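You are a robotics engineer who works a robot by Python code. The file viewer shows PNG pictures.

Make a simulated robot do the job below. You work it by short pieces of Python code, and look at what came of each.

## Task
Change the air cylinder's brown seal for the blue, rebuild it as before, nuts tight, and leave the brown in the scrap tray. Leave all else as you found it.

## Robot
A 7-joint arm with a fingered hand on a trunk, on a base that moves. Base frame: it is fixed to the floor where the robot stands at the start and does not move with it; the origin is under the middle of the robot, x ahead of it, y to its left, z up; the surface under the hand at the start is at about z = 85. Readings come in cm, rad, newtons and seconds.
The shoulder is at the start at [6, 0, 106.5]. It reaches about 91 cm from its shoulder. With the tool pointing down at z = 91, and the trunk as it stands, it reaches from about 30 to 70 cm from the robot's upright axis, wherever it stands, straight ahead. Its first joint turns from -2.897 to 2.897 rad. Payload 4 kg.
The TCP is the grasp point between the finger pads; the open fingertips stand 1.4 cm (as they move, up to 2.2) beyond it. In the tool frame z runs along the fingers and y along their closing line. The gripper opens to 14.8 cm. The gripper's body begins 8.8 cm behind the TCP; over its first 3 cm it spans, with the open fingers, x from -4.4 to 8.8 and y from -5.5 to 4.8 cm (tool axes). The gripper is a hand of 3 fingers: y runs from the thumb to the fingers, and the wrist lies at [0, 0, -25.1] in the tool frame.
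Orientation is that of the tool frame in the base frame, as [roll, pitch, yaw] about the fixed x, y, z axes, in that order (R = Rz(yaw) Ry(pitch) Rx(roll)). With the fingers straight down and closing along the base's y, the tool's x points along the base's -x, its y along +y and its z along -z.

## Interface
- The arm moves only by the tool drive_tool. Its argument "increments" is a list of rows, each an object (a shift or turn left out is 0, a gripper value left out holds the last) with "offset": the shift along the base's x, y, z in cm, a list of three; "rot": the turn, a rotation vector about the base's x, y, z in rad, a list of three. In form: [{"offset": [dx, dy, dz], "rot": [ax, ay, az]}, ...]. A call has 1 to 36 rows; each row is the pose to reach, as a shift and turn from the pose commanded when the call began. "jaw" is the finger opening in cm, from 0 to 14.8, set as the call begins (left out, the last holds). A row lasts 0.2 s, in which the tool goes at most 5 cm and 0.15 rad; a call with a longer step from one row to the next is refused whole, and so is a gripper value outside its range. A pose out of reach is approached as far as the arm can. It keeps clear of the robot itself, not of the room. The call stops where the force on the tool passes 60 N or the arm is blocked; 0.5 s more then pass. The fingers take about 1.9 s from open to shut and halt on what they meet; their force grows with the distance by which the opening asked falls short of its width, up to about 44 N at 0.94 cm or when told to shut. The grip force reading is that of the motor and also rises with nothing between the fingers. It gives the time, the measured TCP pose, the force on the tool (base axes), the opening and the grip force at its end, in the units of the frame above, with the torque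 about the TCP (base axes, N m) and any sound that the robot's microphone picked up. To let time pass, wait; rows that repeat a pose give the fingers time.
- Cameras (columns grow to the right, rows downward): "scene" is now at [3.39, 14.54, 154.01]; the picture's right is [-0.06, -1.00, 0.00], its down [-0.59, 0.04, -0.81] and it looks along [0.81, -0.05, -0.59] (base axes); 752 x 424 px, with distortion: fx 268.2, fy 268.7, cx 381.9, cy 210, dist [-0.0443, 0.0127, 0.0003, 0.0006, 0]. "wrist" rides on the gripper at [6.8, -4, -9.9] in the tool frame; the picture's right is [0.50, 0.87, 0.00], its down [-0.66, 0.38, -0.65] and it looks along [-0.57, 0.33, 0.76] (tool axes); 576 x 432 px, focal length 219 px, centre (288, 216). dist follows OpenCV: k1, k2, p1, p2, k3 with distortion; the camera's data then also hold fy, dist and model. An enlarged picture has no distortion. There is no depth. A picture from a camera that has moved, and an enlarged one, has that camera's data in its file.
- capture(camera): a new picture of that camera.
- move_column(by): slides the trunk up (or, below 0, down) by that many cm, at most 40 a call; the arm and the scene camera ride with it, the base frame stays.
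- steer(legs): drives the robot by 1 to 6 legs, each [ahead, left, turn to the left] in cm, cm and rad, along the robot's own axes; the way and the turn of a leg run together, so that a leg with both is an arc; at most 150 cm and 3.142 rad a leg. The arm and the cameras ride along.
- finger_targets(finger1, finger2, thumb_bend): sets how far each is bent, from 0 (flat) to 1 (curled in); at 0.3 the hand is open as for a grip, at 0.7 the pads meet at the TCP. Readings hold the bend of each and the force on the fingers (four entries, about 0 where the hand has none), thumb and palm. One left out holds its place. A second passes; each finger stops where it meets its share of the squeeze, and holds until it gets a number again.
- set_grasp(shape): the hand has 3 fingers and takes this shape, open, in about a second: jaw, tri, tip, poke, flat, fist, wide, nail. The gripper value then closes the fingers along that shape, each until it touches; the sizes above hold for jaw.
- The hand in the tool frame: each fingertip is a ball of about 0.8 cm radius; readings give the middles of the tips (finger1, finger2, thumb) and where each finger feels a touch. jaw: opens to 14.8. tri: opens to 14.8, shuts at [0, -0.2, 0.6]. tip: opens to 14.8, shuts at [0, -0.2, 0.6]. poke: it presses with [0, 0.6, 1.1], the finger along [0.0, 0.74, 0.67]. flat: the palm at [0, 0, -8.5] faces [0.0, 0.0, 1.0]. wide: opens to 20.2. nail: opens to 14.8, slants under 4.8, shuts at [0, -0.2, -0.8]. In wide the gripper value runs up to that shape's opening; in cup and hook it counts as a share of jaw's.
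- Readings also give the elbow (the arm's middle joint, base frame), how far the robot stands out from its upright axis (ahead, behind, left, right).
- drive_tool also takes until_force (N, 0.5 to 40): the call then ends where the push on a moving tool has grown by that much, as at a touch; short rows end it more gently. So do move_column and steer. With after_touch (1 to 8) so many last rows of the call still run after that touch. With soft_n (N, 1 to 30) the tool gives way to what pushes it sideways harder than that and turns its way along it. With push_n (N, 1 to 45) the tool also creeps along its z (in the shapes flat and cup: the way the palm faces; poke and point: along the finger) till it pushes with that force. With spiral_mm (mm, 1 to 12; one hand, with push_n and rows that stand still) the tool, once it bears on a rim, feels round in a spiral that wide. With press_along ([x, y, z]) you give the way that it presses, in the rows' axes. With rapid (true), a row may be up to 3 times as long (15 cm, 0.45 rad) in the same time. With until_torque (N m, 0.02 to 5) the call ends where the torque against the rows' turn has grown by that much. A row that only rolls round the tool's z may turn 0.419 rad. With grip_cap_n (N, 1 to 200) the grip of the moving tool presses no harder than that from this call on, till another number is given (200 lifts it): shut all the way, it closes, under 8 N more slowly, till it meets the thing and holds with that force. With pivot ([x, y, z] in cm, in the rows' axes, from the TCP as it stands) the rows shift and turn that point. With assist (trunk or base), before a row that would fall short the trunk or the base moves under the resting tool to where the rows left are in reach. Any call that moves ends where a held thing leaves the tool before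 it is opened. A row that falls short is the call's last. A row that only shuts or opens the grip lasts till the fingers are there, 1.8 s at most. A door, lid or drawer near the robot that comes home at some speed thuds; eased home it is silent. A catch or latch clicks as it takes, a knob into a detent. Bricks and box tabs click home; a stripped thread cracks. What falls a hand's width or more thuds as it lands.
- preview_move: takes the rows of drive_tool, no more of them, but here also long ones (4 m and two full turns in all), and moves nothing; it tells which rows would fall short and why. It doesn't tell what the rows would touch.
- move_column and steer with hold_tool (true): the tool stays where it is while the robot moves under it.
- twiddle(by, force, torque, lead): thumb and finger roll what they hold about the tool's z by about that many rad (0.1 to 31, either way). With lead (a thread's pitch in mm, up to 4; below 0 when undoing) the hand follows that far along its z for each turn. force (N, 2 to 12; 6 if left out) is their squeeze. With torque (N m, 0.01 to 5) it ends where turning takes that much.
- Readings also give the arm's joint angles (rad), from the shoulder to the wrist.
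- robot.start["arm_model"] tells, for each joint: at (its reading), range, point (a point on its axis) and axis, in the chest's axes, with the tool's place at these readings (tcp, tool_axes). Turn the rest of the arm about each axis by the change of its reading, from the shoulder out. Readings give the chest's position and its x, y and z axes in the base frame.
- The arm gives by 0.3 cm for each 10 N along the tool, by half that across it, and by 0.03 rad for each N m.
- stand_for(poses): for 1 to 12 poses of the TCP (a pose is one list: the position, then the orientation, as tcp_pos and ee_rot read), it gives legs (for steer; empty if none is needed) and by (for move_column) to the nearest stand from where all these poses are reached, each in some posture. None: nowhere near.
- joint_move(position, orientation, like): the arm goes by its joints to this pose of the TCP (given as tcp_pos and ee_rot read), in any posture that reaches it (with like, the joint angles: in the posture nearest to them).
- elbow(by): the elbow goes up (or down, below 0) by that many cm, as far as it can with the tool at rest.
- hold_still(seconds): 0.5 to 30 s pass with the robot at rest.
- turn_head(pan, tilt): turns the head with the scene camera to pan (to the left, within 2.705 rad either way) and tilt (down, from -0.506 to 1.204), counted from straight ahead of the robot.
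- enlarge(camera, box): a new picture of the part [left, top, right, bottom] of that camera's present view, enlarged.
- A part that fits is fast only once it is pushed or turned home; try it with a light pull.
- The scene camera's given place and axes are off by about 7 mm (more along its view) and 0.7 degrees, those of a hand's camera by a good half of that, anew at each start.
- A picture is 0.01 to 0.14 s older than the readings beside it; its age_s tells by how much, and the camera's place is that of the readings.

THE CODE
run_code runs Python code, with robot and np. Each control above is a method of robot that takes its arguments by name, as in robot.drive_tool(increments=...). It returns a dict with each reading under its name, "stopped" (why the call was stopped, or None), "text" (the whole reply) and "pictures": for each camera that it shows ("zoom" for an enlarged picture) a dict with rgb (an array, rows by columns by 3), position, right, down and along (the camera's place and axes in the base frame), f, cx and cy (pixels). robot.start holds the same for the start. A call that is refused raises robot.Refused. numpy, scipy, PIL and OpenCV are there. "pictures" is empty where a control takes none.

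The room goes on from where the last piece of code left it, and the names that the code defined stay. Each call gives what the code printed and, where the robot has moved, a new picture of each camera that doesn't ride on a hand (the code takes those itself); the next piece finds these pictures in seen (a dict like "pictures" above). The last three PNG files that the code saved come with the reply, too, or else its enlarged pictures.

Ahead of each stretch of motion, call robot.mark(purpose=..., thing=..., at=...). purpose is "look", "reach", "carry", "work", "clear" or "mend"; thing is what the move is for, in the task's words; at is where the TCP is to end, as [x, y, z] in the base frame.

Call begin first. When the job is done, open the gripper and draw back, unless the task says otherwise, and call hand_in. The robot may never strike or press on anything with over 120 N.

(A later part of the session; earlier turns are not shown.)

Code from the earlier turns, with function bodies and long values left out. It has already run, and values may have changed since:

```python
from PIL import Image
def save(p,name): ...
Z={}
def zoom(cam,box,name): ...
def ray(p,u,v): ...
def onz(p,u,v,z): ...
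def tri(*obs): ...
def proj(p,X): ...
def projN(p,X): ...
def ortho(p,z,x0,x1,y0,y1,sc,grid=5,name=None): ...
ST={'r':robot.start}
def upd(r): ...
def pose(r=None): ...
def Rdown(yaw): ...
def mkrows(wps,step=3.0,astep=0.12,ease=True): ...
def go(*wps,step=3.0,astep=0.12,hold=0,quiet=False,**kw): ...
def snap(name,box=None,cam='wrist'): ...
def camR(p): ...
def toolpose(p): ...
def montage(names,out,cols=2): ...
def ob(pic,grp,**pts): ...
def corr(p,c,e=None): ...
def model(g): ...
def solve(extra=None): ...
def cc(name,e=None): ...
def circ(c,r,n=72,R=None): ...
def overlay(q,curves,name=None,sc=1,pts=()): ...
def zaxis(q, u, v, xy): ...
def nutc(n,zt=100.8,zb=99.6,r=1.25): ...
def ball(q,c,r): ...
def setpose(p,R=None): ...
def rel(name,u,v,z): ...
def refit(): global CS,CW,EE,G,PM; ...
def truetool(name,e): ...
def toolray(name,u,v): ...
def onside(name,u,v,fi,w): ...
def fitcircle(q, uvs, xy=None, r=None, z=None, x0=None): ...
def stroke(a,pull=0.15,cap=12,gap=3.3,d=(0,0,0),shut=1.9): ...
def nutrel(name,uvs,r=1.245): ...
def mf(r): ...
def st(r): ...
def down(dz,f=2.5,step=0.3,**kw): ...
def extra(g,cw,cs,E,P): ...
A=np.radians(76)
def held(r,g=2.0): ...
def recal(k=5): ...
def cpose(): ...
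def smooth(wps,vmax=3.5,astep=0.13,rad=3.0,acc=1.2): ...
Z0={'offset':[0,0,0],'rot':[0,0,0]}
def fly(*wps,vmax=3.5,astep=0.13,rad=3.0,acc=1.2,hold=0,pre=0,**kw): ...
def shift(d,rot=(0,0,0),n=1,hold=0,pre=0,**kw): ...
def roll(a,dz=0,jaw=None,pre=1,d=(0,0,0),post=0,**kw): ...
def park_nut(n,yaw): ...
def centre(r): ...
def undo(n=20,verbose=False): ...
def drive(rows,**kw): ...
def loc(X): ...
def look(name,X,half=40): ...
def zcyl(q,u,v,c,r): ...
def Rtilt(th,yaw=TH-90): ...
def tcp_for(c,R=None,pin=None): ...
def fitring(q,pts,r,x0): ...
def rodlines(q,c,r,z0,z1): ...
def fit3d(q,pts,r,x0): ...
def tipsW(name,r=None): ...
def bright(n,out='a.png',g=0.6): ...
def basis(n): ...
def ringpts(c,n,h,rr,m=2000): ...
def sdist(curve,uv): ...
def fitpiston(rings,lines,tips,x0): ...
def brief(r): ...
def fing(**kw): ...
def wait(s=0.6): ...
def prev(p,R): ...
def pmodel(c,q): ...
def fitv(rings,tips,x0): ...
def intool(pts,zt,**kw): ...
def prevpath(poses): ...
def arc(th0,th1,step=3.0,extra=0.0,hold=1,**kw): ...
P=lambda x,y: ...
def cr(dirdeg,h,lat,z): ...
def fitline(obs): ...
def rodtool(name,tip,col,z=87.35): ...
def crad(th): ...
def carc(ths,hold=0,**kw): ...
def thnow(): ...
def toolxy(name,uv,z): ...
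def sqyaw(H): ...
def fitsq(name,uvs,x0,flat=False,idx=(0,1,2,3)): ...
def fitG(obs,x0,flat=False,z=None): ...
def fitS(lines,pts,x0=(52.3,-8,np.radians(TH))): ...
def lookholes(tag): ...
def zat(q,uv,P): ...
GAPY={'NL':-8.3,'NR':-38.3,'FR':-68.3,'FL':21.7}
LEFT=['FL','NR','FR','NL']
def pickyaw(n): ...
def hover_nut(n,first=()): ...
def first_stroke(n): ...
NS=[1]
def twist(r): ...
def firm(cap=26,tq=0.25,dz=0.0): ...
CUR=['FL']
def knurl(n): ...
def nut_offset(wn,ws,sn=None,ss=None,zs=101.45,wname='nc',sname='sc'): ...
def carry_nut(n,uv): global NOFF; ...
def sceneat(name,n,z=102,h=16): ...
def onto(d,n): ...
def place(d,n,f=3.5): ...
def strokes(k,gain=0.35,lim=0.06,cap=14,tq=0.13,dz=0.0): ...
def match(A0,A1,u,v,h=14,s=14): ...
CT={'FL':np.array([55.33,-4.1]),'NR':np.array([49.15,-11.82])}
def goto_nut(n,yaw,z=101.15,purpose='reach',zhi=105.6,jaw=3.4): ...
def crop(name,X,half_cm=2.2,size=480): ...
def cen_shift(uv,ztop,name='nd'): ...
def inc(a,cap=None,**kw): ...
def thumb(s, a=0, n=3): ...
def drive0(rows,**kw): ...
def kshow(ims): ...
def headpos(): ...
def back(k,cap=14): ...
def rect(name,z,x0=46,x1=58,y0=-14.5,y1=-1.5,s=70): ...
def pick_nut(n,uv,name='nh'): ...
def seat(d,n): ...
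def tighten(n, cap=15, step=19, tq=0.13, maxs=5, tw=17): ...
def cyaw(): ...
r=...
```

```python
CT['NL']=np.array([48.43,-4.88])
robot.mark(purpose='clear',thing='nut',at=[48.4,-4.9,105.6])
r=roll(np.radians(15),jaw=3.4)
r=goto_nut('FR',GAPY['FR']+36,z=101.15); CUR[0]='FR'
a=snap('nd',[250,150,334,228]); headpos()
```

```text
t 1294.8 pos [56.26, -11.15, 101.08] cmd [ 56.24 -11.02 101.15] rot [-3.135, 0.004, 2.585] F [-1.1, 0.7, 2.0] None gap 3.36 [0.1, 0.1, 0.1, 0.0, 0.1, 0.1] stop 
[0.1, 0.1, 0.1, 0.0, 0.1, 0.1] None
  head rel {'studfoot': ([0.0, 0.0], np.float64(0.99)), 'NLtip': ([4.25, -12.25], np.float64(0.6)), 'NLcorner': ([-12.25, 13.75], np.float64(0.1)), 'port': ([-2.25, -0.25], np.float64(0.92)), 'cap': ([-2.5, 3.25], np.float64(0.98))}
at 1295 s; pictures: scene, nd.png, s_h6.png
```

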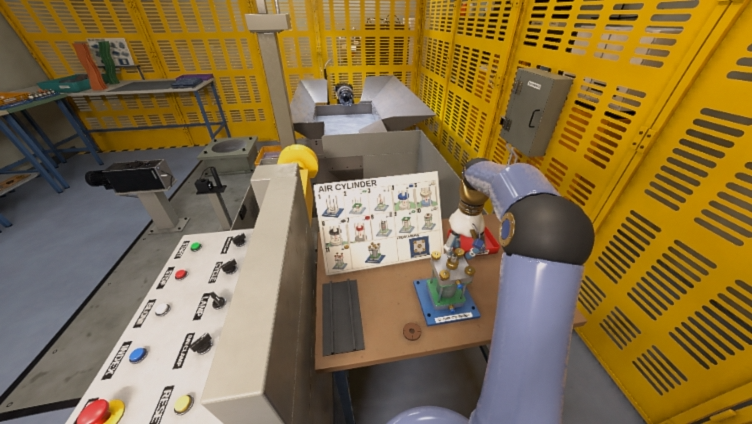

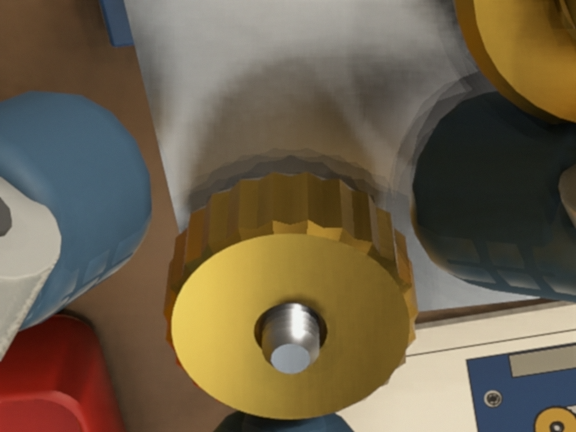

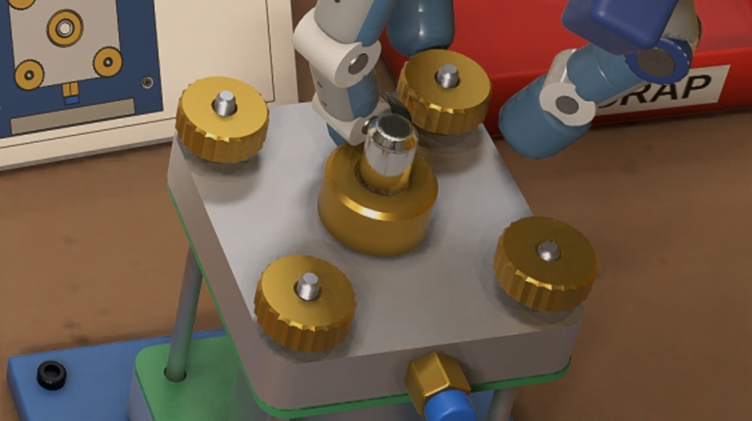

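```python
r=tighten('FR',cap=16,step=18.5,tq=0.17,maxs=3)
snap('nd',[250,150,334,228]); headpos()
```

```text
0 0 [56.44, -11.23, 100.99] [0.1, -1.9, 0.3] T 0.05 [-1.  -2.4  0.4] [11.6, 9.7] 13.3 [-0.16  0.13] None []
0 1 [56.22, -11.2, 101.03] [-1.1, -2.8, 0.6] T 0.1 [-1.8 -2.4  0.4] [13.9, 12.9] 17.0 [-0.05  0.16] None []
0 2 [56.22, -11.31, 101.07] [-3.8, -4.0, 0.2] T 0.13 [-1.8 -2.4  0.4] [13.7, 12.3] 17.9 [-0.02  0.22] None []
0 3 [56.16, -11.17, 101.07] [-3.7, -4.1, -0.1] T 0.11 [-1.8 -2.4  0.4] [13.0, 13.5] 18.9 [-0.01  0.2 ] None []
1 0 [56.3, -10.92, 100.92] [-0.9, 0.7, 0.0] T 0.07 [-6.8 -5.   1.7] [8.1, 7.4] 7.3 [-0.26 -0.15] None []
1 1 [56.31, -10.88, 100.93] [-0.4, 0.2, -0.1] T 0.14 [ -9.2 -13.5   1.7] [9.0, 10.1] 9.4 [-0.25 -0.05] None []
1 2 [56.29, -10.93, 100.93] [1.9, 1.6, 0.0] T 0.14 [-4.2 -9.7 -1. ] [13.2, 15.5] 12.3 [-0.13 -0.09] None []
1 3 [56.52, -11.07, 101.07] [0.2, 1.1, 0.7] T 0.18 [-0.8 -7.   1. ] [12.2, 16.4] 14.1 [-0.24  0.03] None []
  head rel {'studfoot': ([0.0, 0.0], np.float64(0.99)), 'NLtip': ([4.25, -12.75], np.float64(0.58)), 'NLcorner': ([-11.25, 13.5], np.float64(0.16)), 'port': ([-3.25, 0.25], np.float64(0.91)), 'cap': ([-3.25, 3.5], np.float64(0.98))}
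at 1305 s; pictures: scene, nd.png, s_h6.png
```

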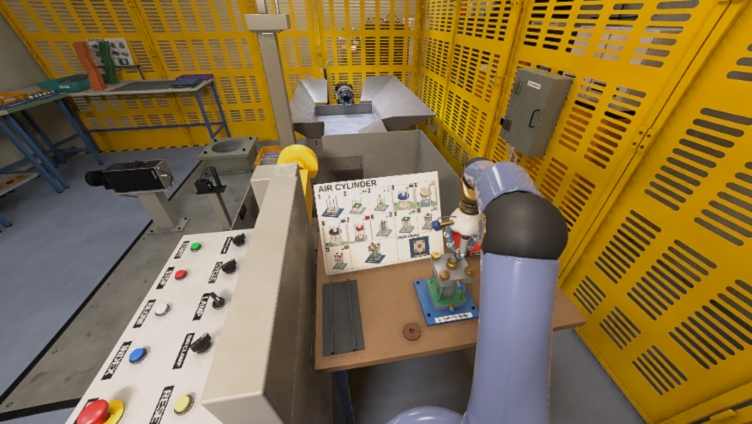

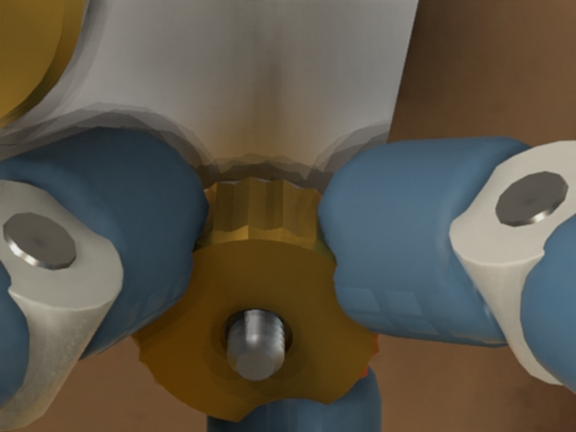

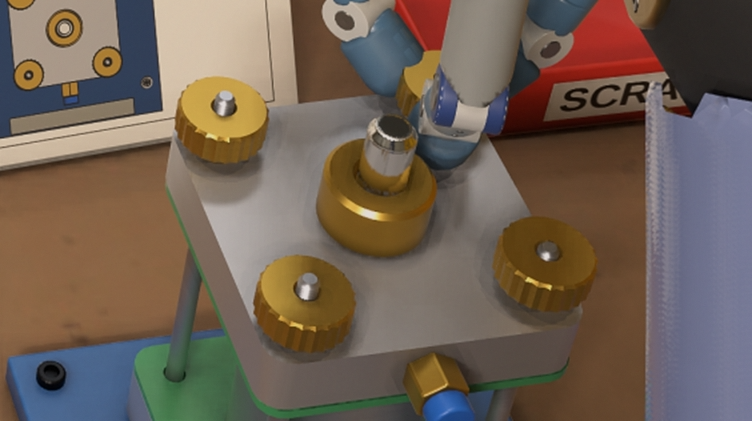

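```python
def final(n,cap=17,first=30,steps=(6,6,6),restart=True,dz=0.0):
    r=ST['r']; yaw=cyaw(); start=GAPY[n]+36
    if r['finger_gap']<2.9:
        c=centre(r); d=c*0.35 if np.linalg.norm(c)>0.07 else np.zeros(3)
        roll(np.radians(start-yaw),jaw=3.3,d=d,dz=dz)
    ks=[]
    r=inc(-first,cap=cap); ks.append(snap('kw',[262,165,322,215])['rgb'])
    for a in steps:
        if np.abs(twist(r)[:2]).max()>20: break
        r=inc(-a); ks.append(snap('kw',[262,165,322,215])['rgb'])
    Image.fromarray(np.concatenate([k[110:400] for k in ks],0)).save('m.png'); return r
r=final('FR',dz=0.08)
```

```text
inc -30 [56.2, -10.91, 101.03] [-0.6, -0.6, 0.1] [0.02, 0.04, 0.12] [ -8.1 -15.   -1.5] [13.9, 14.9, 0.0, 0.0, 15.8, 0.1] [-0.11 -0.03] None []
inc -6 [56.35, -10.88, 100.92] [-0.5, 0.5, -0.2] [-0.02, 0.05, 0.14] [ -3.8 -10.8  -1.5] [14.4, 18.1, 0.0, 0.0, 17.4, 0.0] [-0.08 -0.07] None []
inc -6 [56.35, -10.86, 100.93] [-0.9, 2.1, 0.7] [-0.02, 0.02, 0.19] [ 3.2 -5.5 -1.5] [13.9, 17.7, 0.1, 0.0, 17.0, 0.0] [-0.04 -0.09] None []
inc -6 [56.34, -10.85, 100.93] [-1.0, 2.4, 0.1] [-0.01, -0.02, 0.15] [-1.1 -5.9 -1.5] [13.5, 19.6, 0.0, 0.1, 16.5, 0.0] [-0.08 -0.12] None []
at 1312 s; pictures: scene, kw.png, m.png
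```

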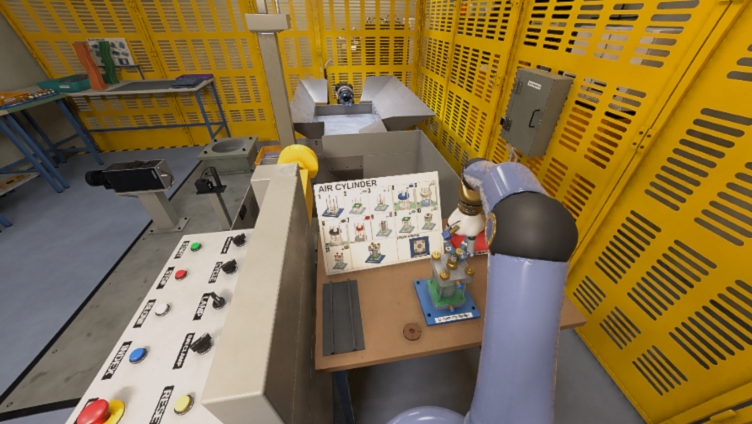

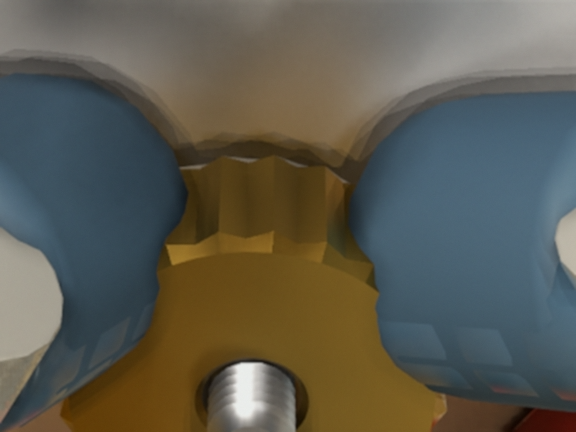

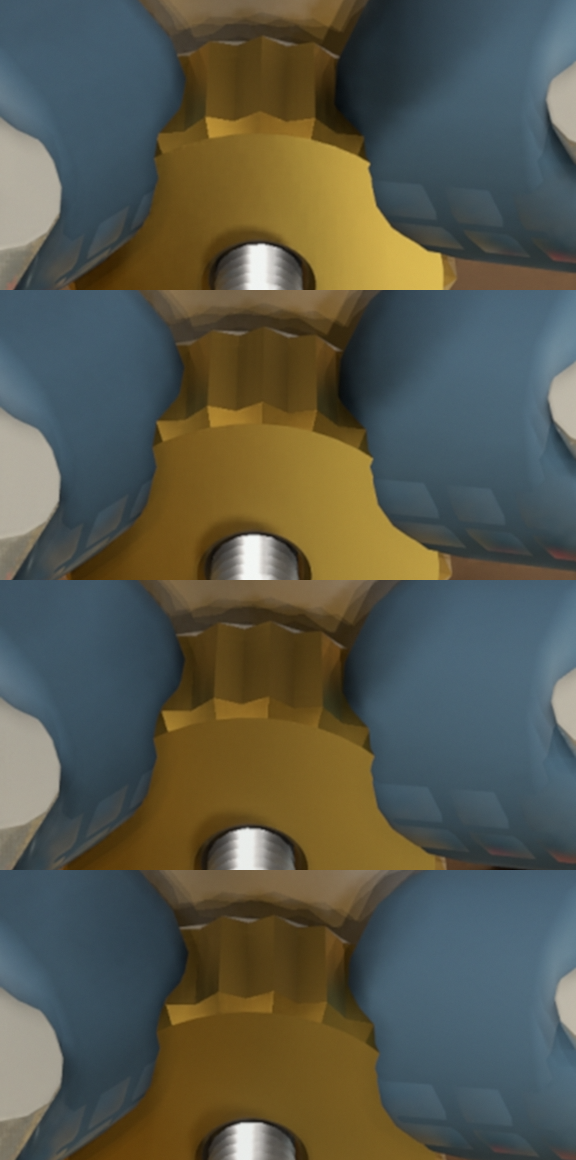

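```python
a=snap('pw',[272,185,312,225])
print([k for k in Z if Z[k]['cam']=='wrist'][:60])
def wcrop(name,uv,half=12,size=480):
    p=Z[name]; h=half*p['f']/219
    return Image.fromarray(p['rgb']).transform((size,size),Image.EXTENT,(uv[0]-h,uv[1]-h,uv[0]+h,uv[1]+h),Image.BICUBIC)
montage(['w4_n1','pw'],'a.png'); print(Z['w4_n1']['f'],Z['pw']['f'],toolpose(Z['w4_n1'])[0],toolpose(Z['pw'])[0])
```

```text
['w_cyl', 'w_45', 'w0', 'w0_mat', 'w0_seal', 'w1', 'w1_cyl', 'w1_nut', 'w1_mat', 'w1_f', 'w1_b1', 'w1_b2', 'w1_n2', 'w1_n3', 'w2', 'w2_a', 'w2_nut', 'w2_b1', 'w2_b2', 'w2_n2', 'w2_n3', 'w3', 'w3_nut', 'w3_b', 'w3_n2', 'w3_n3', 'w4', 'w4_nut', 'w4_th', 'w4_f2', 'w4_b', 'w4_n2', 'w4_n3', 'w4_n4', 'w4_n1', 'w5_n1', 'w6_n1', 'w6', 'w7_n1', 'w8_n1', 'w9_n1', 'w10_n1', 'w11_n1', 'w11_n2', 'w12_n1', 'w13_n1', 'w14_n1', 'w15_n1', 'w16_n1', 'w17_n1', 'w18', 'w19', 'w19_n', 'w19_b', 'w19_1', 'w19_3', 'w19_4', 'u1', 'u2', 'u3']
1716.7 2360.5 [ 48.54   -4.678 101.255] [ 56.31  -10.973 100.939]
at 1312 s; pictures: pw.png, a.png
```

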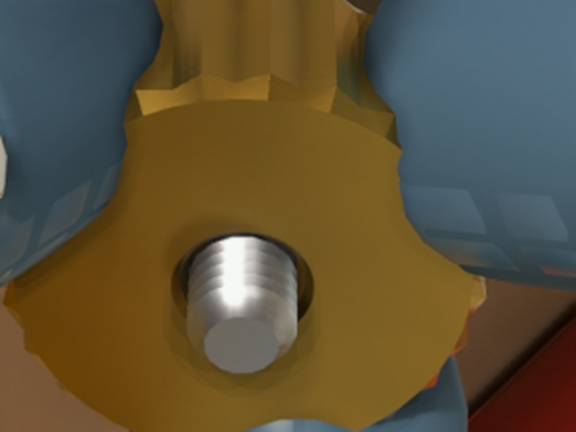

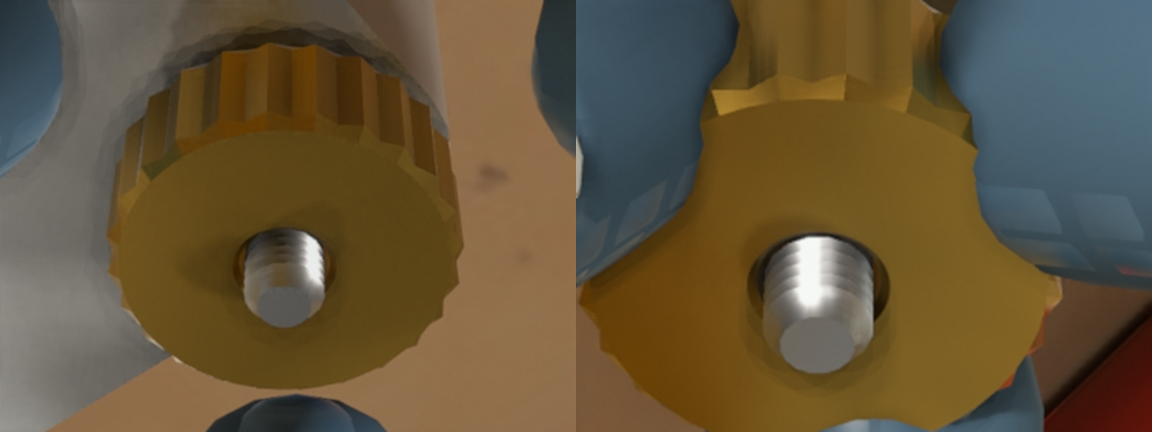

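```python
robot.mark(purpose='clear',thing='nut',at=[56.2,-11.0,105.6])
r=drive([Z0],jaw=3.4); print(r['finger forces'],twist(r))
r=goto_nut('NR',GAPY['NR']+38,z=101.3); CUR[0]='NR'
a=snap('nd',[250,150,334,228]); headpos()
```

```text
[0.0, 0.0, 0.0, 0.0, 0.1, 0.0] [-0.8  0.7  1.2]
t 1316.5 pos [49.05, -11.91, 101.28] cmd [ 49.05 -11.84 101.3 ] rot [-3.139, 0.005, -3.139] F [0.1, -1.0, -0.1] None gap 3.55 [0.0, 0.3, 0.0, 0.0, 0.0, 0.1] stop 
[0.0, 0.3, 0.0, 0.0, 0.0, 0.1] None
  head rel {'studfoot': ([0.0, 0.0], np.float64(0.99)), 'NLtip': ([0.75, 0.75], np.float64(0.53)), 'NLcorner': ([-11.5, 13.5], np.float64(0.14)), 'port': ([-3.5, -0.25], np.float64(0.92)), 'cap': ([-4.0, 3.5], np.float64(0.99))}
at 1317 s; pictures: scene, nd.png, s_h6.png
```

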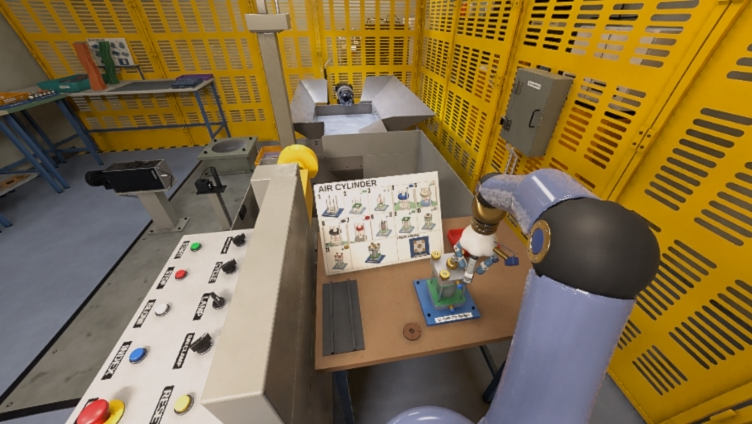

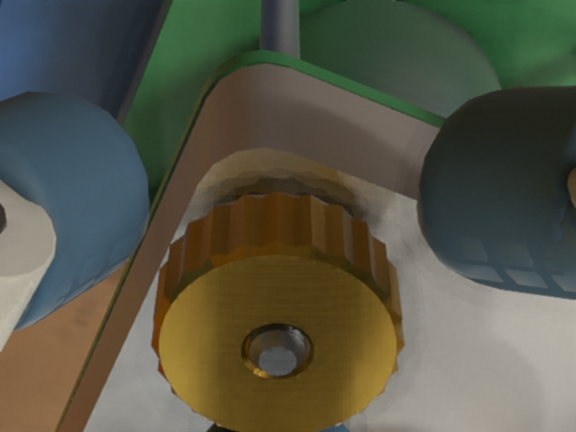

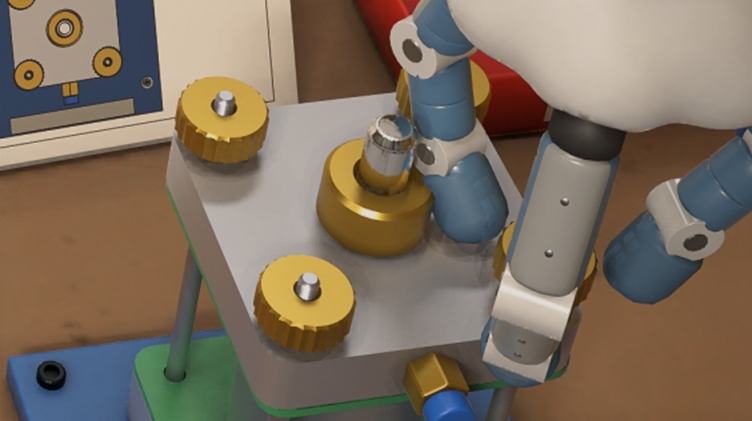

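```python
d=cen_shift((277,350),101.27)
robot.mark(purpose='work',thing='nut',at=[49.1,-11.9,101.1])
r=drive([{'offset':[float(d[0]*0.6),float(d[1]*0.6),0]}])
r=roll(-A,jaw=0,grip_cap_n=12); NS[0]=1; print(r['tcp_pos'],r['torque'],twist(r),centre(r))
r=strokes(11,cap=12,dz=-0.014,tq=0.12)
snap('nd',[250,150,334,228])
```

```text
off [-0.003 -0.009 -0.09 ] shift [ 0.033 -0.089  0.   ]
[49.11, -12.01, 101.08] [-0.01, 0.07, 0.03] [-7.5 -2.4 -1. ] [0.077 0.004 0.   ]
2 [49.21, -11.87, 101.18] [-2.7, 0.3, -0.2] 0.03 [0.04 0.08] [-5.5  3.6  0.6] 10.5 0.1 None None []
3 [49.2, -11.98, 101.02] [-3.0, 0.9, -0.3] 0.04 [0.04 0.05] [-5.3  2.6  1. ] 11.0 0.1 None None []
4 [49.23, -11.81, 101.06] [-0.4, 0.0, -0.4] 0.05 [ 0.06 -0.01] [-2.9  2.6  0.3] 10.3 0.1 None None []
5 [49.2, -11.75, 101.1] [-0.3, 0.9, 0.8] 0.0 [0.09 0.03] [-1.6  0.2 -0.7] 10.0 0.0 None None []
6 [49.24, -11.89, 101.16] [-1.4, 0.1, 0.6] 0.04 [-0.02  0.16] [-3.7  0.1  1.9] 11.0 0.1 None None []
7 [49.29, -11.97, 101.13] [-0.5, -0.2, 0.1] 0.05 [0.02 0.11] [-4.4  1.  -1. ] 10.5 0.0 None None []
8 [49.21, -11.85, 101.02] [-0.2, -3.0, 0.5] 0.02 [-0.02 -0.  ] [-0.6 -0.4 -1.5] 10.0 0.2 None None []
9 [49.15, -11.73, 100.98] [0.9, -2.6, 0.4] 0.01 [0.03 0.01] [ 0.3 -1.1 -2.6] 9.5 0.1 None None []
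10 [49.33, -11.89, 100.97] [0.5, -2.6, 0.1] 0.02 [0.01 0.05] [ 4.4 -0.4 -0.7] 7.6 0.3 None None []
11 [49.3, -11.81, 100.91] [2.0, -3.2, -0.5] 0.04 [-0.04 -0.06] [ 3.9 -3.2  0.7] 10.7 0.1 None None []
12 [49.38, -11.72, 100.87] [2.6, -1.8, 0.0] 0.04 [-0.09  0.01] [ 3.9 -4.3  0.7] 10.3 0.1 None None []
at 1367 s; pictures: scene, nd.png
```

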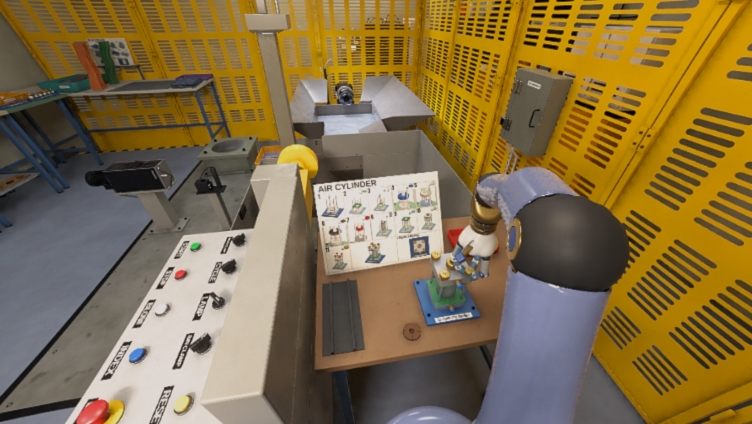

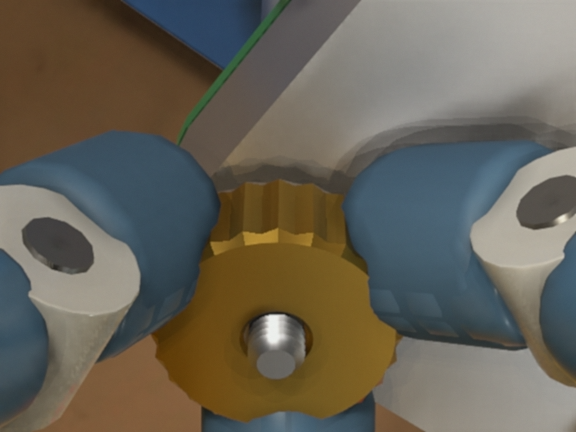

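```python
r=roll(np.radians(74),jaw=3.3,dz=0.15,d=centre(ST['r'])*0.35)
r=tighten('NR',cap=16,step=24.7,tq=0.165,maxs=5)
snap('nd',[250,150,334,228]); headpos()
```

```text
0 0 [49.23, -11.85, 101.21] [-1.0, -0.8, -0.4] T 0.02 [-3.1 -0.2  2.5] [14.6, 12.7] 15.3 [0.02 0.01] None []
0 1 [49.25, -11.85, 101.26] [-0.4, -0.1, -1.8] T 0.03 [-3.1 -0.2  2.5] [15.0, 11.6] 15.8 [-0.04 -0.02] None []
0 2 [49.36, -11.84, 101.13] [-1.8, 0.1, -2.3] T -0.02 [-3.1  1.2  0.9] [14.1, 11.4] 16.6 [-0.06 -0.01] None []
1 0 [49.34, -11.85, 101.27] [2.8, -2.3, 0.3] T 0.02 [-0.4  0.1 -0.6] [13.4, 14.6] 16.1 [-0.06 -0.01] None []
1 1 [49.36, -11.88, 101.26] [2.4, -1.8, -0.4] T -0.01 [-0.4  0.1 -0.6] [13.7, 15.0] 15.6 [-0.07 -0.06] None []
1 2 [49.3, -11.84, 101.26] [3.0, -3.7, 0.6] T 0.02 [-0.4  0.1 -0.6] [15.0, 15.3] 15.5 [-0.09  0.07] None []
2 0 [49.32, -11.81, 101.08] [0.7, 0.2, -0.4] T 0.02 [-0.1 -1.3 -0.3] [10.7, 10.7] 11.8 [-0.    0.02] None []
2 1 [49.33, -11.84, 101.08] [0.4, 0.1, 0.7] T 0.04 [-0.1 -1.3 -0.3] [12.5, 12.3] 13.5 [-0.05 -0.03] None []
2 2 [49.32, -11.85, 101.09] [0.4, -2.2, -1.4] T 0.06 [-0.5 -1.3 -0.3] [9.3, 11.2] 11.5 [-0.05  0.11] None []
3 0 [49.27, -11.7, 101.11] [1.7, -0.1, -0.6] T 0.01 [ 1.7  0.7 -0.6] [9.6, 10.3] 10.1 [-0.17 -0.19] None []
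3 1 [49.43, -11.83, 101.33] [3.4, -0.4, 0.2] T 0.03 [ 5.8 -4.2  0.7] [13.2, 13.3] 12.3 [-0.26 -0.1 ] None []
3 2 [49.23, -11.94, 101.21] [5.1, -1.4, 0.5] T 0.0 [ 3.4 -5.2  0.7] [15.2, 13.2] 11.9 [-0.11  0.05] None []
4 0 [49.15, -11.73, 101.13] [1.7, -3.4, 0.6] T 0.03 [-3.7 -3.6  1.2] [12.4, 14.2] 16.2 [-0.   -0.16] None []
4 1 [49.19, -11.6, 101.12] [2.2, 0.3, -0.5] T 0.06 [ -8.7 -11.5   1.9] [9.8, 15.1] 11.8 [ 0.09 -0.22] None []
4 2 [49.14, -11.65, 101.09] [3.4, 2.4, -0.1] T 0.2 [-4.9 -9.5  1.9] [11.8, 17.8] 13.6 [-0.01 -0.19] None []
  head rel {'studfoot': ([0.0, 0.0], np.float64(0.99)), 'NLtip': ([1.25, 1.0], np.float64(0.52)), 'NLcorner': ([-11.0, 13.25], np.float64(0.13)), 'port': ([-3.25, 0.0], np.float64(0.92)), 'cap': ([-2.5, 3.25], np.float64(0.98))}
at 1401 s; pictures: scene, nd.png, s_h6.png
```

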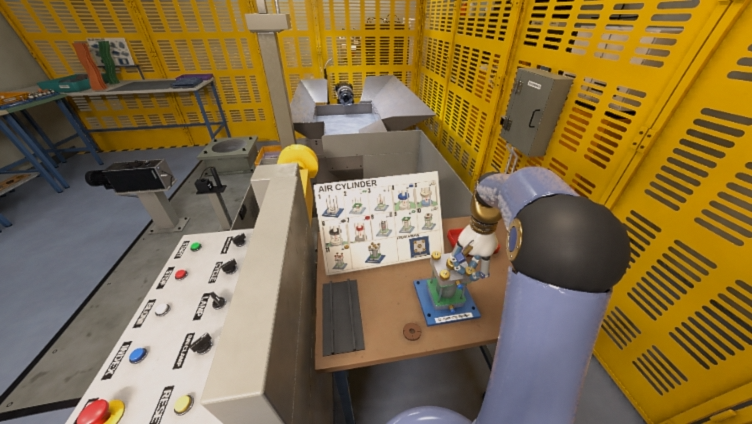

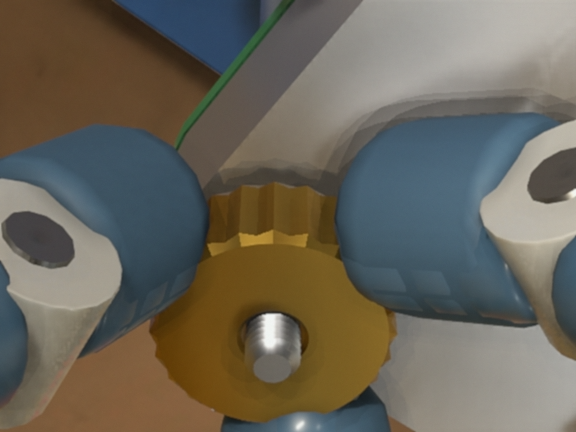

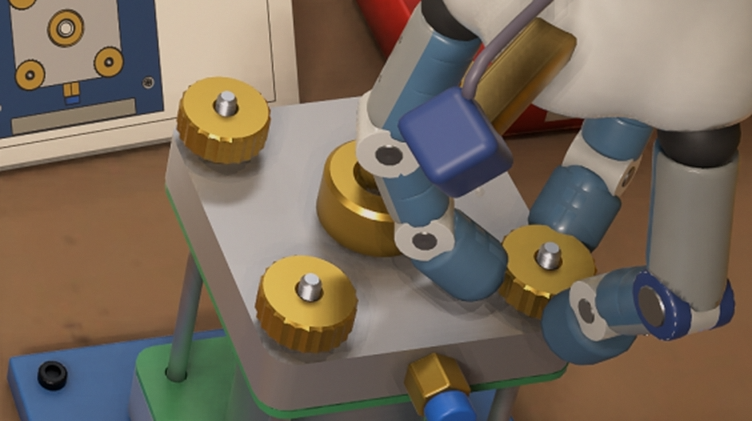

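```python
r=final('NR',cap=17,first=26,steps=(6,6,6))
```

```text
inc -26 [49.17, -11.94, 101.09] [0.4, -0.1, 0.0] [0.0, 0.03, 0.2] [-15.2 -10.6   0.3] [16.1, 14.3, 0.0, 0.0, 14.1, 0.1] [-0.21  0.1 ] None []
inc -6 [49.23, -11.89, 101.1] [1.8, -2.5, -0.6] [0.0, -0.07, 0.22] [-7.6 -2.3  0.3] [15.9, 16.6, 0.1, 0.0, 14.9, 0.1] [-0.01  0.1 ] None []
inc -6 [49.35, -11.87, 101.23] [3.8, -1.7, 0.7] [0.01, -0.03, 0.26] [16.1 -4.4 -1.8] [13.8, 13.7, 0.0, 0.0, 18.4, 0.0] [-0.13  0.07] None []
inc -6 [49.39, -11.84, 101.11] [2.3, -1.4, 0.3] [-0.03, 0.04, 0.16] [ 9.  -4.4  0.6] [13.3, 16.0, 0.0, 0.0, 18.4, 0.0] [-0.17 -0.07] None []
at 1407 s; pictures: scene, kw.png, m.png
```

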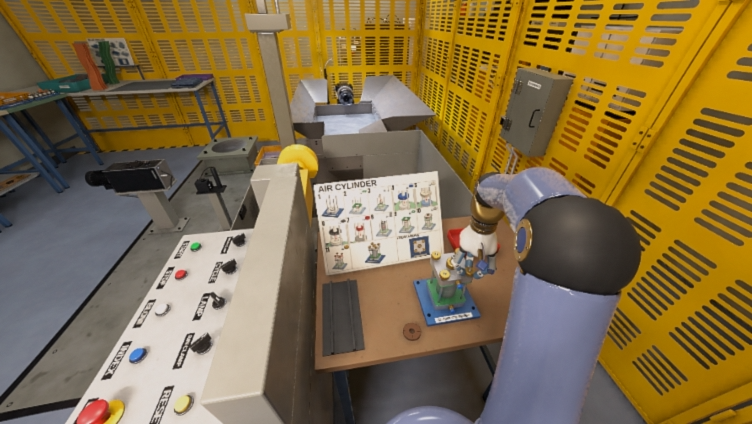

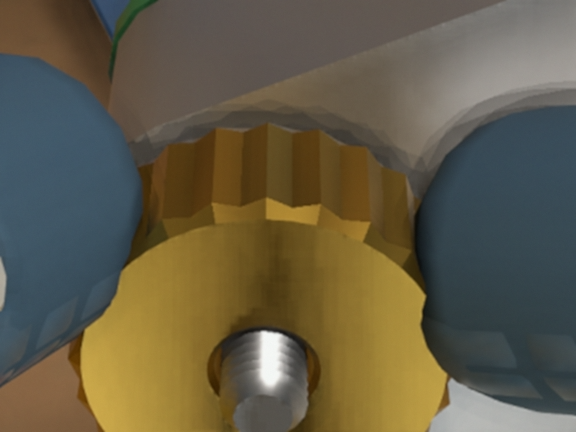

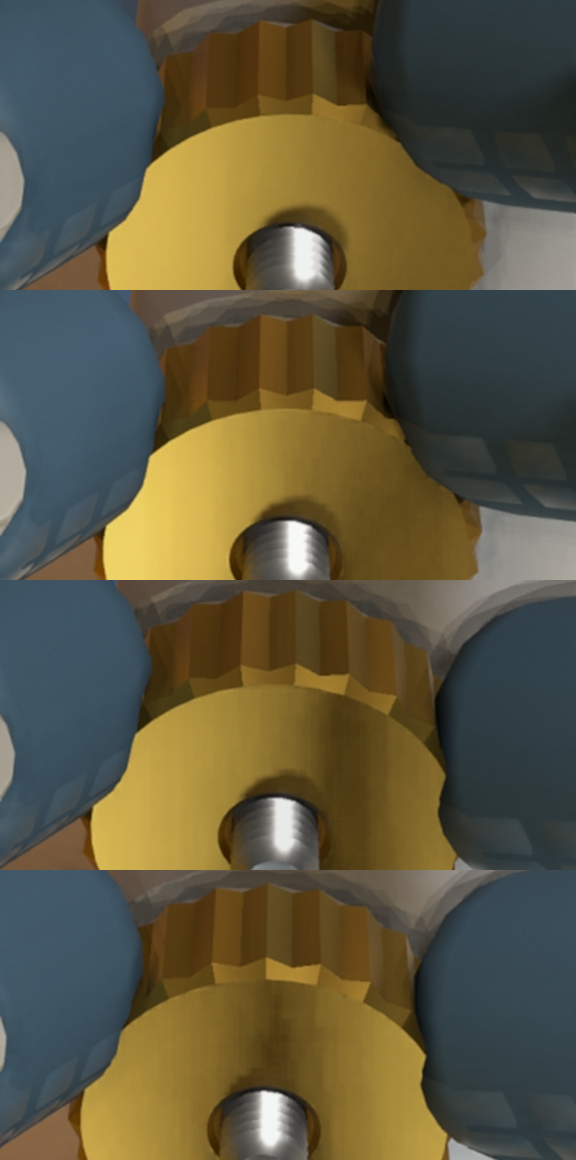

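```python
robot.mark(purpose='clear',thing='nut',at=[49.2,-11.9,105.6])
r=drive([Z0],jaw=3.4); print(r['finger forces'],twist(r))
CT['FL']=np.array([55.3,-4.08])
r=goto_nut('FL',GAPY['FL']+35,z=101.1); CUR[0]='FL'
a=snap('nd',[250,150,334,228]); headpos()
```

```text
[0.1, 0.1, 0.0, 0.0, 0.0, 0.1] [ 8.4 -2.7  0.5]
t 1413.0 pos [55.31, -3.98, 100.91] cmd [ 55.3   -4.08 101.1 ] rot [-3.131, 0.002, -2.148] F [-1.2, -0.6, 1.9] None gap 3.34 [0.0, 0.0, 0.0, 0.1, 0.0, 0.0] stop 
[0.0, 0.0, 0.0, 0.1, 0.0, 0.0] None
  head rel {'studfoot': ([0.0, 0.0], np.float64(0.97)), 'NLtip': ([0.75, -0.25], np.float64(0.61)), 'NLcorner': ([-12.75, 13.75], np.float64(0.09)), 'port': ([-3.25, 2.5], np.float64(0.97)), 'cap': ([-2.75, 2.75], np.float64(0.99))}
at 1413 s; pictures: scene, nd.png, s_h6.png
```

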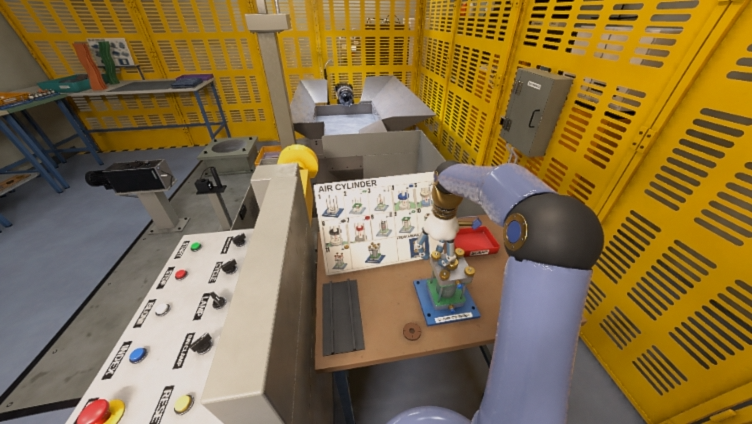

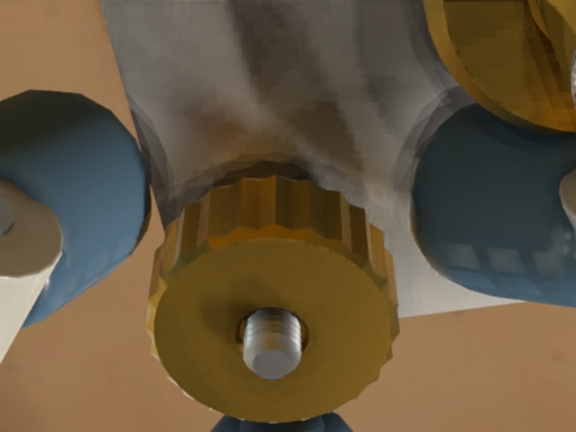

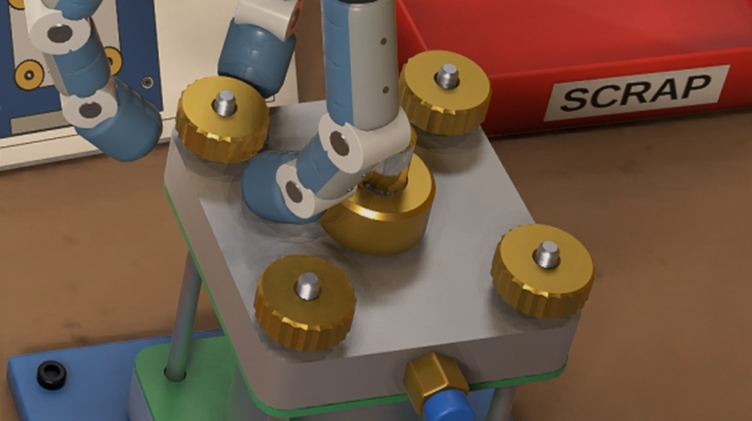

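```python
d=cen_shift((272,335),100.97)
robot.mark(purpose='work',thing='nut',at=[55.3,-4.0,101.1])
r=drive([{'offset':[float(d[0]*0.6),float(d[1]*0.6),0.1]}])
r=tighten('FL',cap=17,step=18.3,tq=0.19,maxs=3,tw=20)
snap('nd',[250,150,334,228]); headpos()
```

```text
off [ 0.143 -0.153 -0.08 ] shift [ 0.134 -0.222  0.   ]
0 0 [55.44, -4.25, 101.02] [-0.1, 0.2, -0.8] T 0.07 [-5.3 -6.1  0.9] [16.0, 14.5] 15.8 [-0.15  0.17] None []
0 1 [55.42, -4.25, 101.02] [-0.2, -2.7, 0.3] T 0.09 [-8.6 -6.1  0.9] [17.4, 13.8] 16.7 [-0.06  0.2 ] None []
0 2 [55.43, -4.26, 101.02] [-2.7, -3.5, -0.1] T 0.16 [-9.2 -5.9  0.9] [19.2, 13.3] 17.1 [-0.06  0.17] None []
0 3 [55.41, -4.3, 101.04] [-3.6, -2.3, 0.3] T 0.24 [-9.2 -5.6  0.9] [20.0, 13.5] 16.7 [-0.05  0.32] None []
  head rel {'studfoot': ([0.0, 0.0], np.float64(0.99)), 'NLtip': ([0.5, -0.75], np.float64(0.61)), 'NLcorner': ([-11.25, 13.75], np.float64(0.05)), 'port': ([-3.25, 2.75], np.float64(0.97)), 'cap': ([-3.25, 3.0], np.float64(0.98))}
at 1418 s; pictures: scene, nd.png, s_h6.png
```

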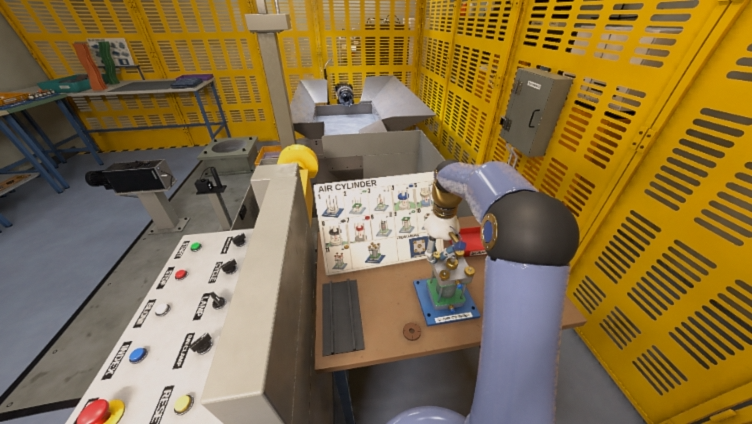

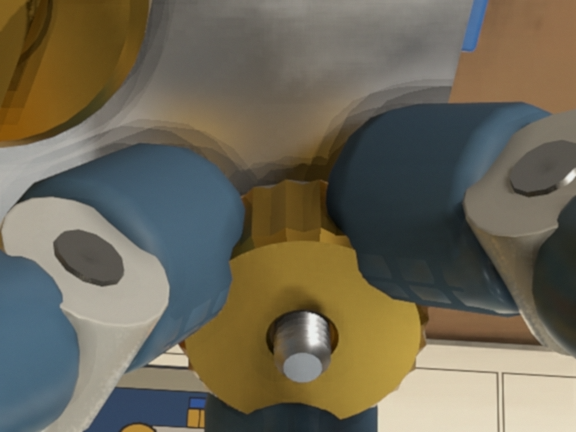

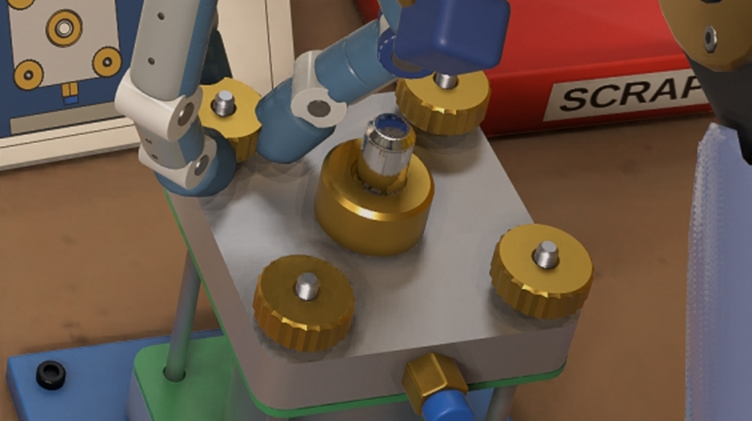

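```python
robot.mark(purpose='clear',thing='nut',at=[55.4,-4.2,105.6])
r=roll(np.radians(15),jaw=3.4); print(r['finger forces'],twist(r))
CT['FR']=np.array([56.2,-11.0])
r=goto_nut('FR',GAPY['FR']+35,z=101.15); CUR[0]='FR'
a=snap('nd',[250,150,334,228])
```

```text
[0.1, 0.1, 0.0, 0.0, 0.1, 0.1] [-0.8 -1.  -1.2]
t 1423.1 pos [56.29, -11.1, 101.02] cmd [ 56.2  -11.   101.15] rot [-3.137, 0.002, 2.567] F [-0.2, -0.5, -0.1] None gap 3.48 [0.1, 0.0, 0.0, 0.0, 0.0, 0.0] stop 
[0.1, 0.0, 0.0, 0.0, 0.0, 0.0] None
at 1423 s; pictures: scene, nd.png
```

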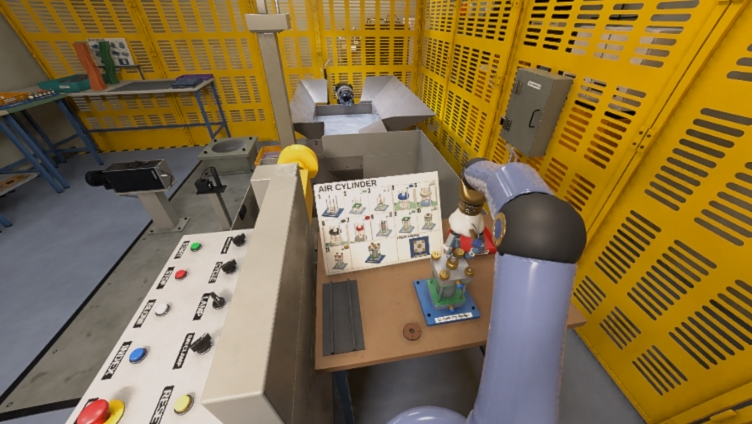

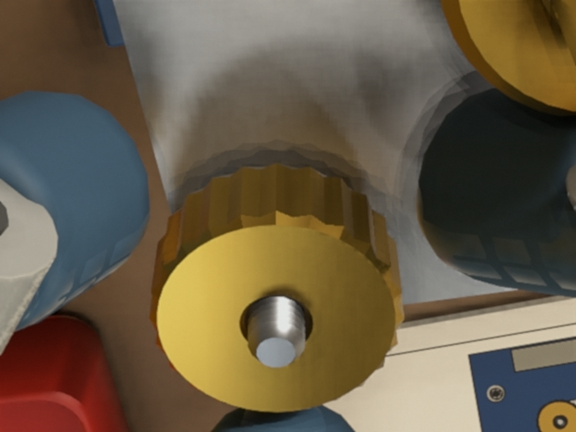

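```python
d=cen_shift((277,322),100.93)
robot.mark(purpose='work',thing='nut',at=[56.2,-11.1,101.1])
r=drive([{'offset':[float(d[0]*0.5),float(d[1]*0.5),0.05]}])
r=tighten('FR',cap=17,step=18.3,tq=0.2,maxs=2,tw=20)
snap('nd',[250,150,334,228]); headpos()
```

```text
off [ 0.19  -0.12   0.107] shift [-0.243 -0.08   0.   ]
0 0 [56.3, -11.25, 101.04] [-1.3, -2.6, -0.4] T 0.18 [-12.2 -11.2   1. ] [16.5, 12.9] 17.0 [-0.07  0.14] None []
0 1 [56.17, -11.15, 101.13] [-1.0, -2.6, 0.6] T 0.23 [ -9.8 -11.2  -0.7] [17.7, 14.8] 19.2 [-0.04  0.13] None []
  head rel {'studfoot': ([0.0, 0.0], np.float64(0.99)), 'NLtip': ([4.25, -12.5], np.float64(0.56)), 'NLcorner': ([-13.0, 13.75], np.float64(0.1)), 'port': ([-3.75, -0.25], np.float64(0.91)), 'cap': ([-3.75, 3.5], np.float64(0.98))}
at 1426 s; pictures: scene, nd.png, s_h6.png
```

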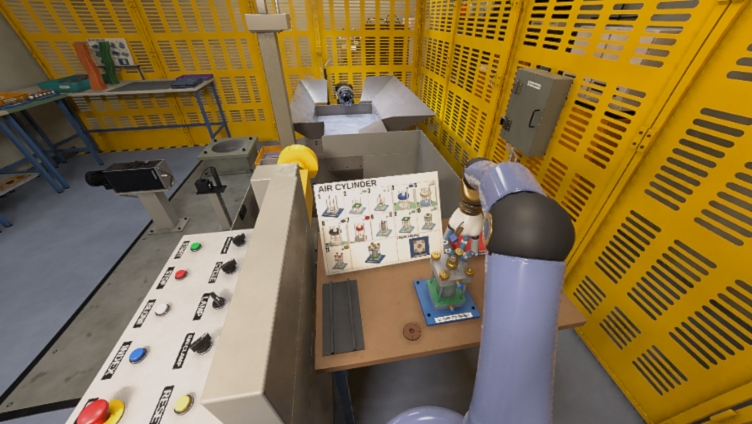

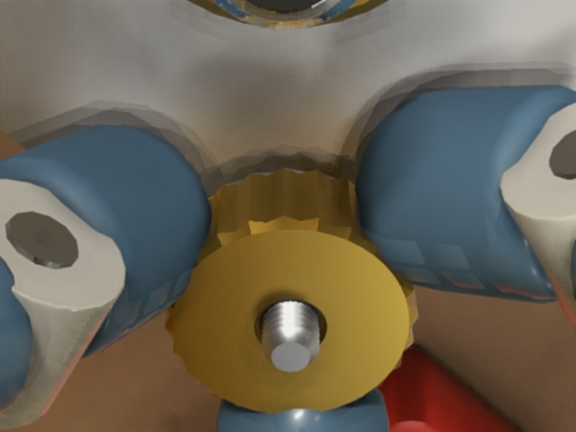

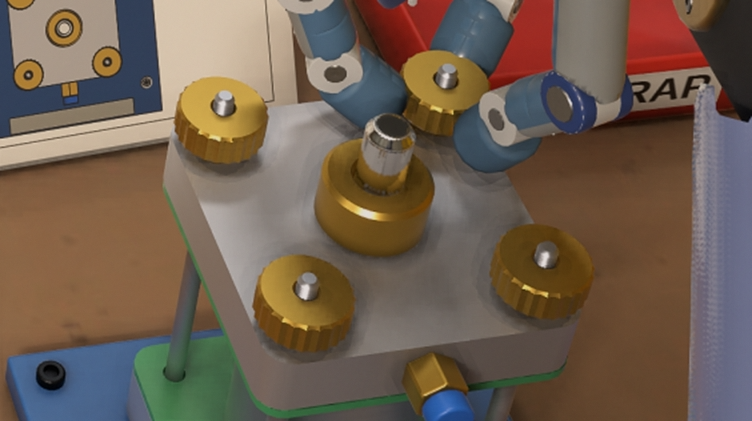

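```python
robot.mark(purpose='clear',thing='nut',at=[56.2,-11.1,105.6])
r=drive([Z0],jaw=3.4); print(r['finger forces'],twist(r))
r=goto_nut('NL',GAPY['NL']+35,z=101.15); CUR[0]='NL'
a=snap('nd',[250,150,334,228])
```

```text
[0.1, 0.1, 0.0, 0.0, 0.1, 0.0] [-1.7 -3.2  0.5]
t 1431.5 pos [48.72, -5.02, 101.01] cmd [ 48.43  -4.88 101.15] rot [-3.137, 0.005, -2.669] F [-0.1, -0.4, -0.3] None gap 3.48 [0.0, 0.1, 0.0, 0.0, 0.0, 0.0] stop 
[0.0, 0.1, 0.0, 0.0, 0.0, 0.0] None
at 1432 s; pictures: scene, nd.png
```

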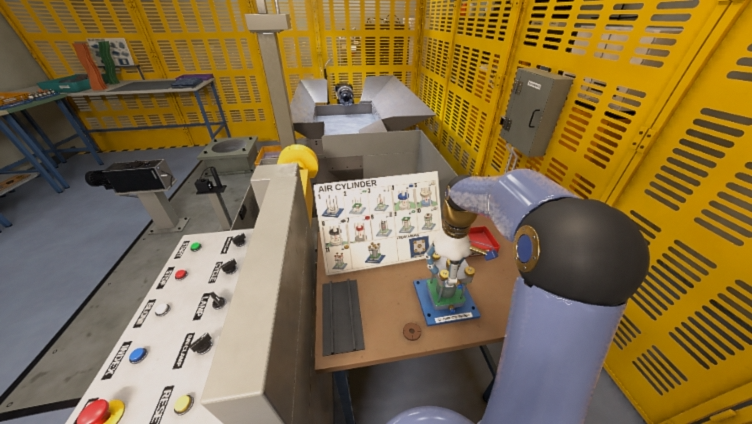

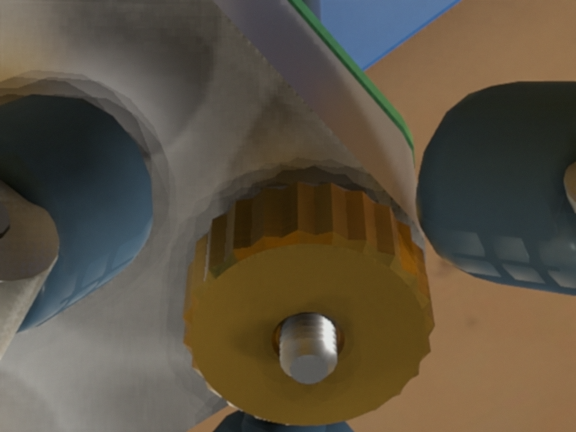

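```python
d=cen_shift((308,338),100.92)
robot.mark(purpose='work',thing='nut',at=[48.45,-4.9,101.1])
r=drive([{'offset':[float(d[0]*0.5),float(d[1]*0.5),0.05]}])
r=tighten('NL',cap=17,step=18.3,tq=0.2,maxs=2,tw=20)
snap('nd',[250,150,334,228]); headpos()
```

```text
off [0.189 0.264 0.074] shift [-0.225  0.092  0.   ]
0 0 [48.57, -4.85, 100.93] [0.5, -0.3, 0.3] T 0.11 [-16.2 -16.3  -1.7] [13.4, 13.1] 12.6 [-0.15  0.15] None []
0 1 [48.54, -5.14, 101.01] [3.4, -3.3, -0.9] T 0.25 [-23.6 -11.5   2.6] [18.7, 17.4] 17.1 [-0.14  0.13] None []
  head rel {'studfoot': ([0.0, 0.0], np.float64(0.99)), 'NLtip': ([-11.5, 13.5], np.float64(0.43)), 'NLcorner': ([-9.25, -10.5], np.float64(0.87)), 'port': ([-3.25, 3.5], np.float64(0.9)), 'cap': ([-3.0, 3.75], np.float64(0.94))}
at 1434 s; pictures: scene, nd.png, s_h6.png
```

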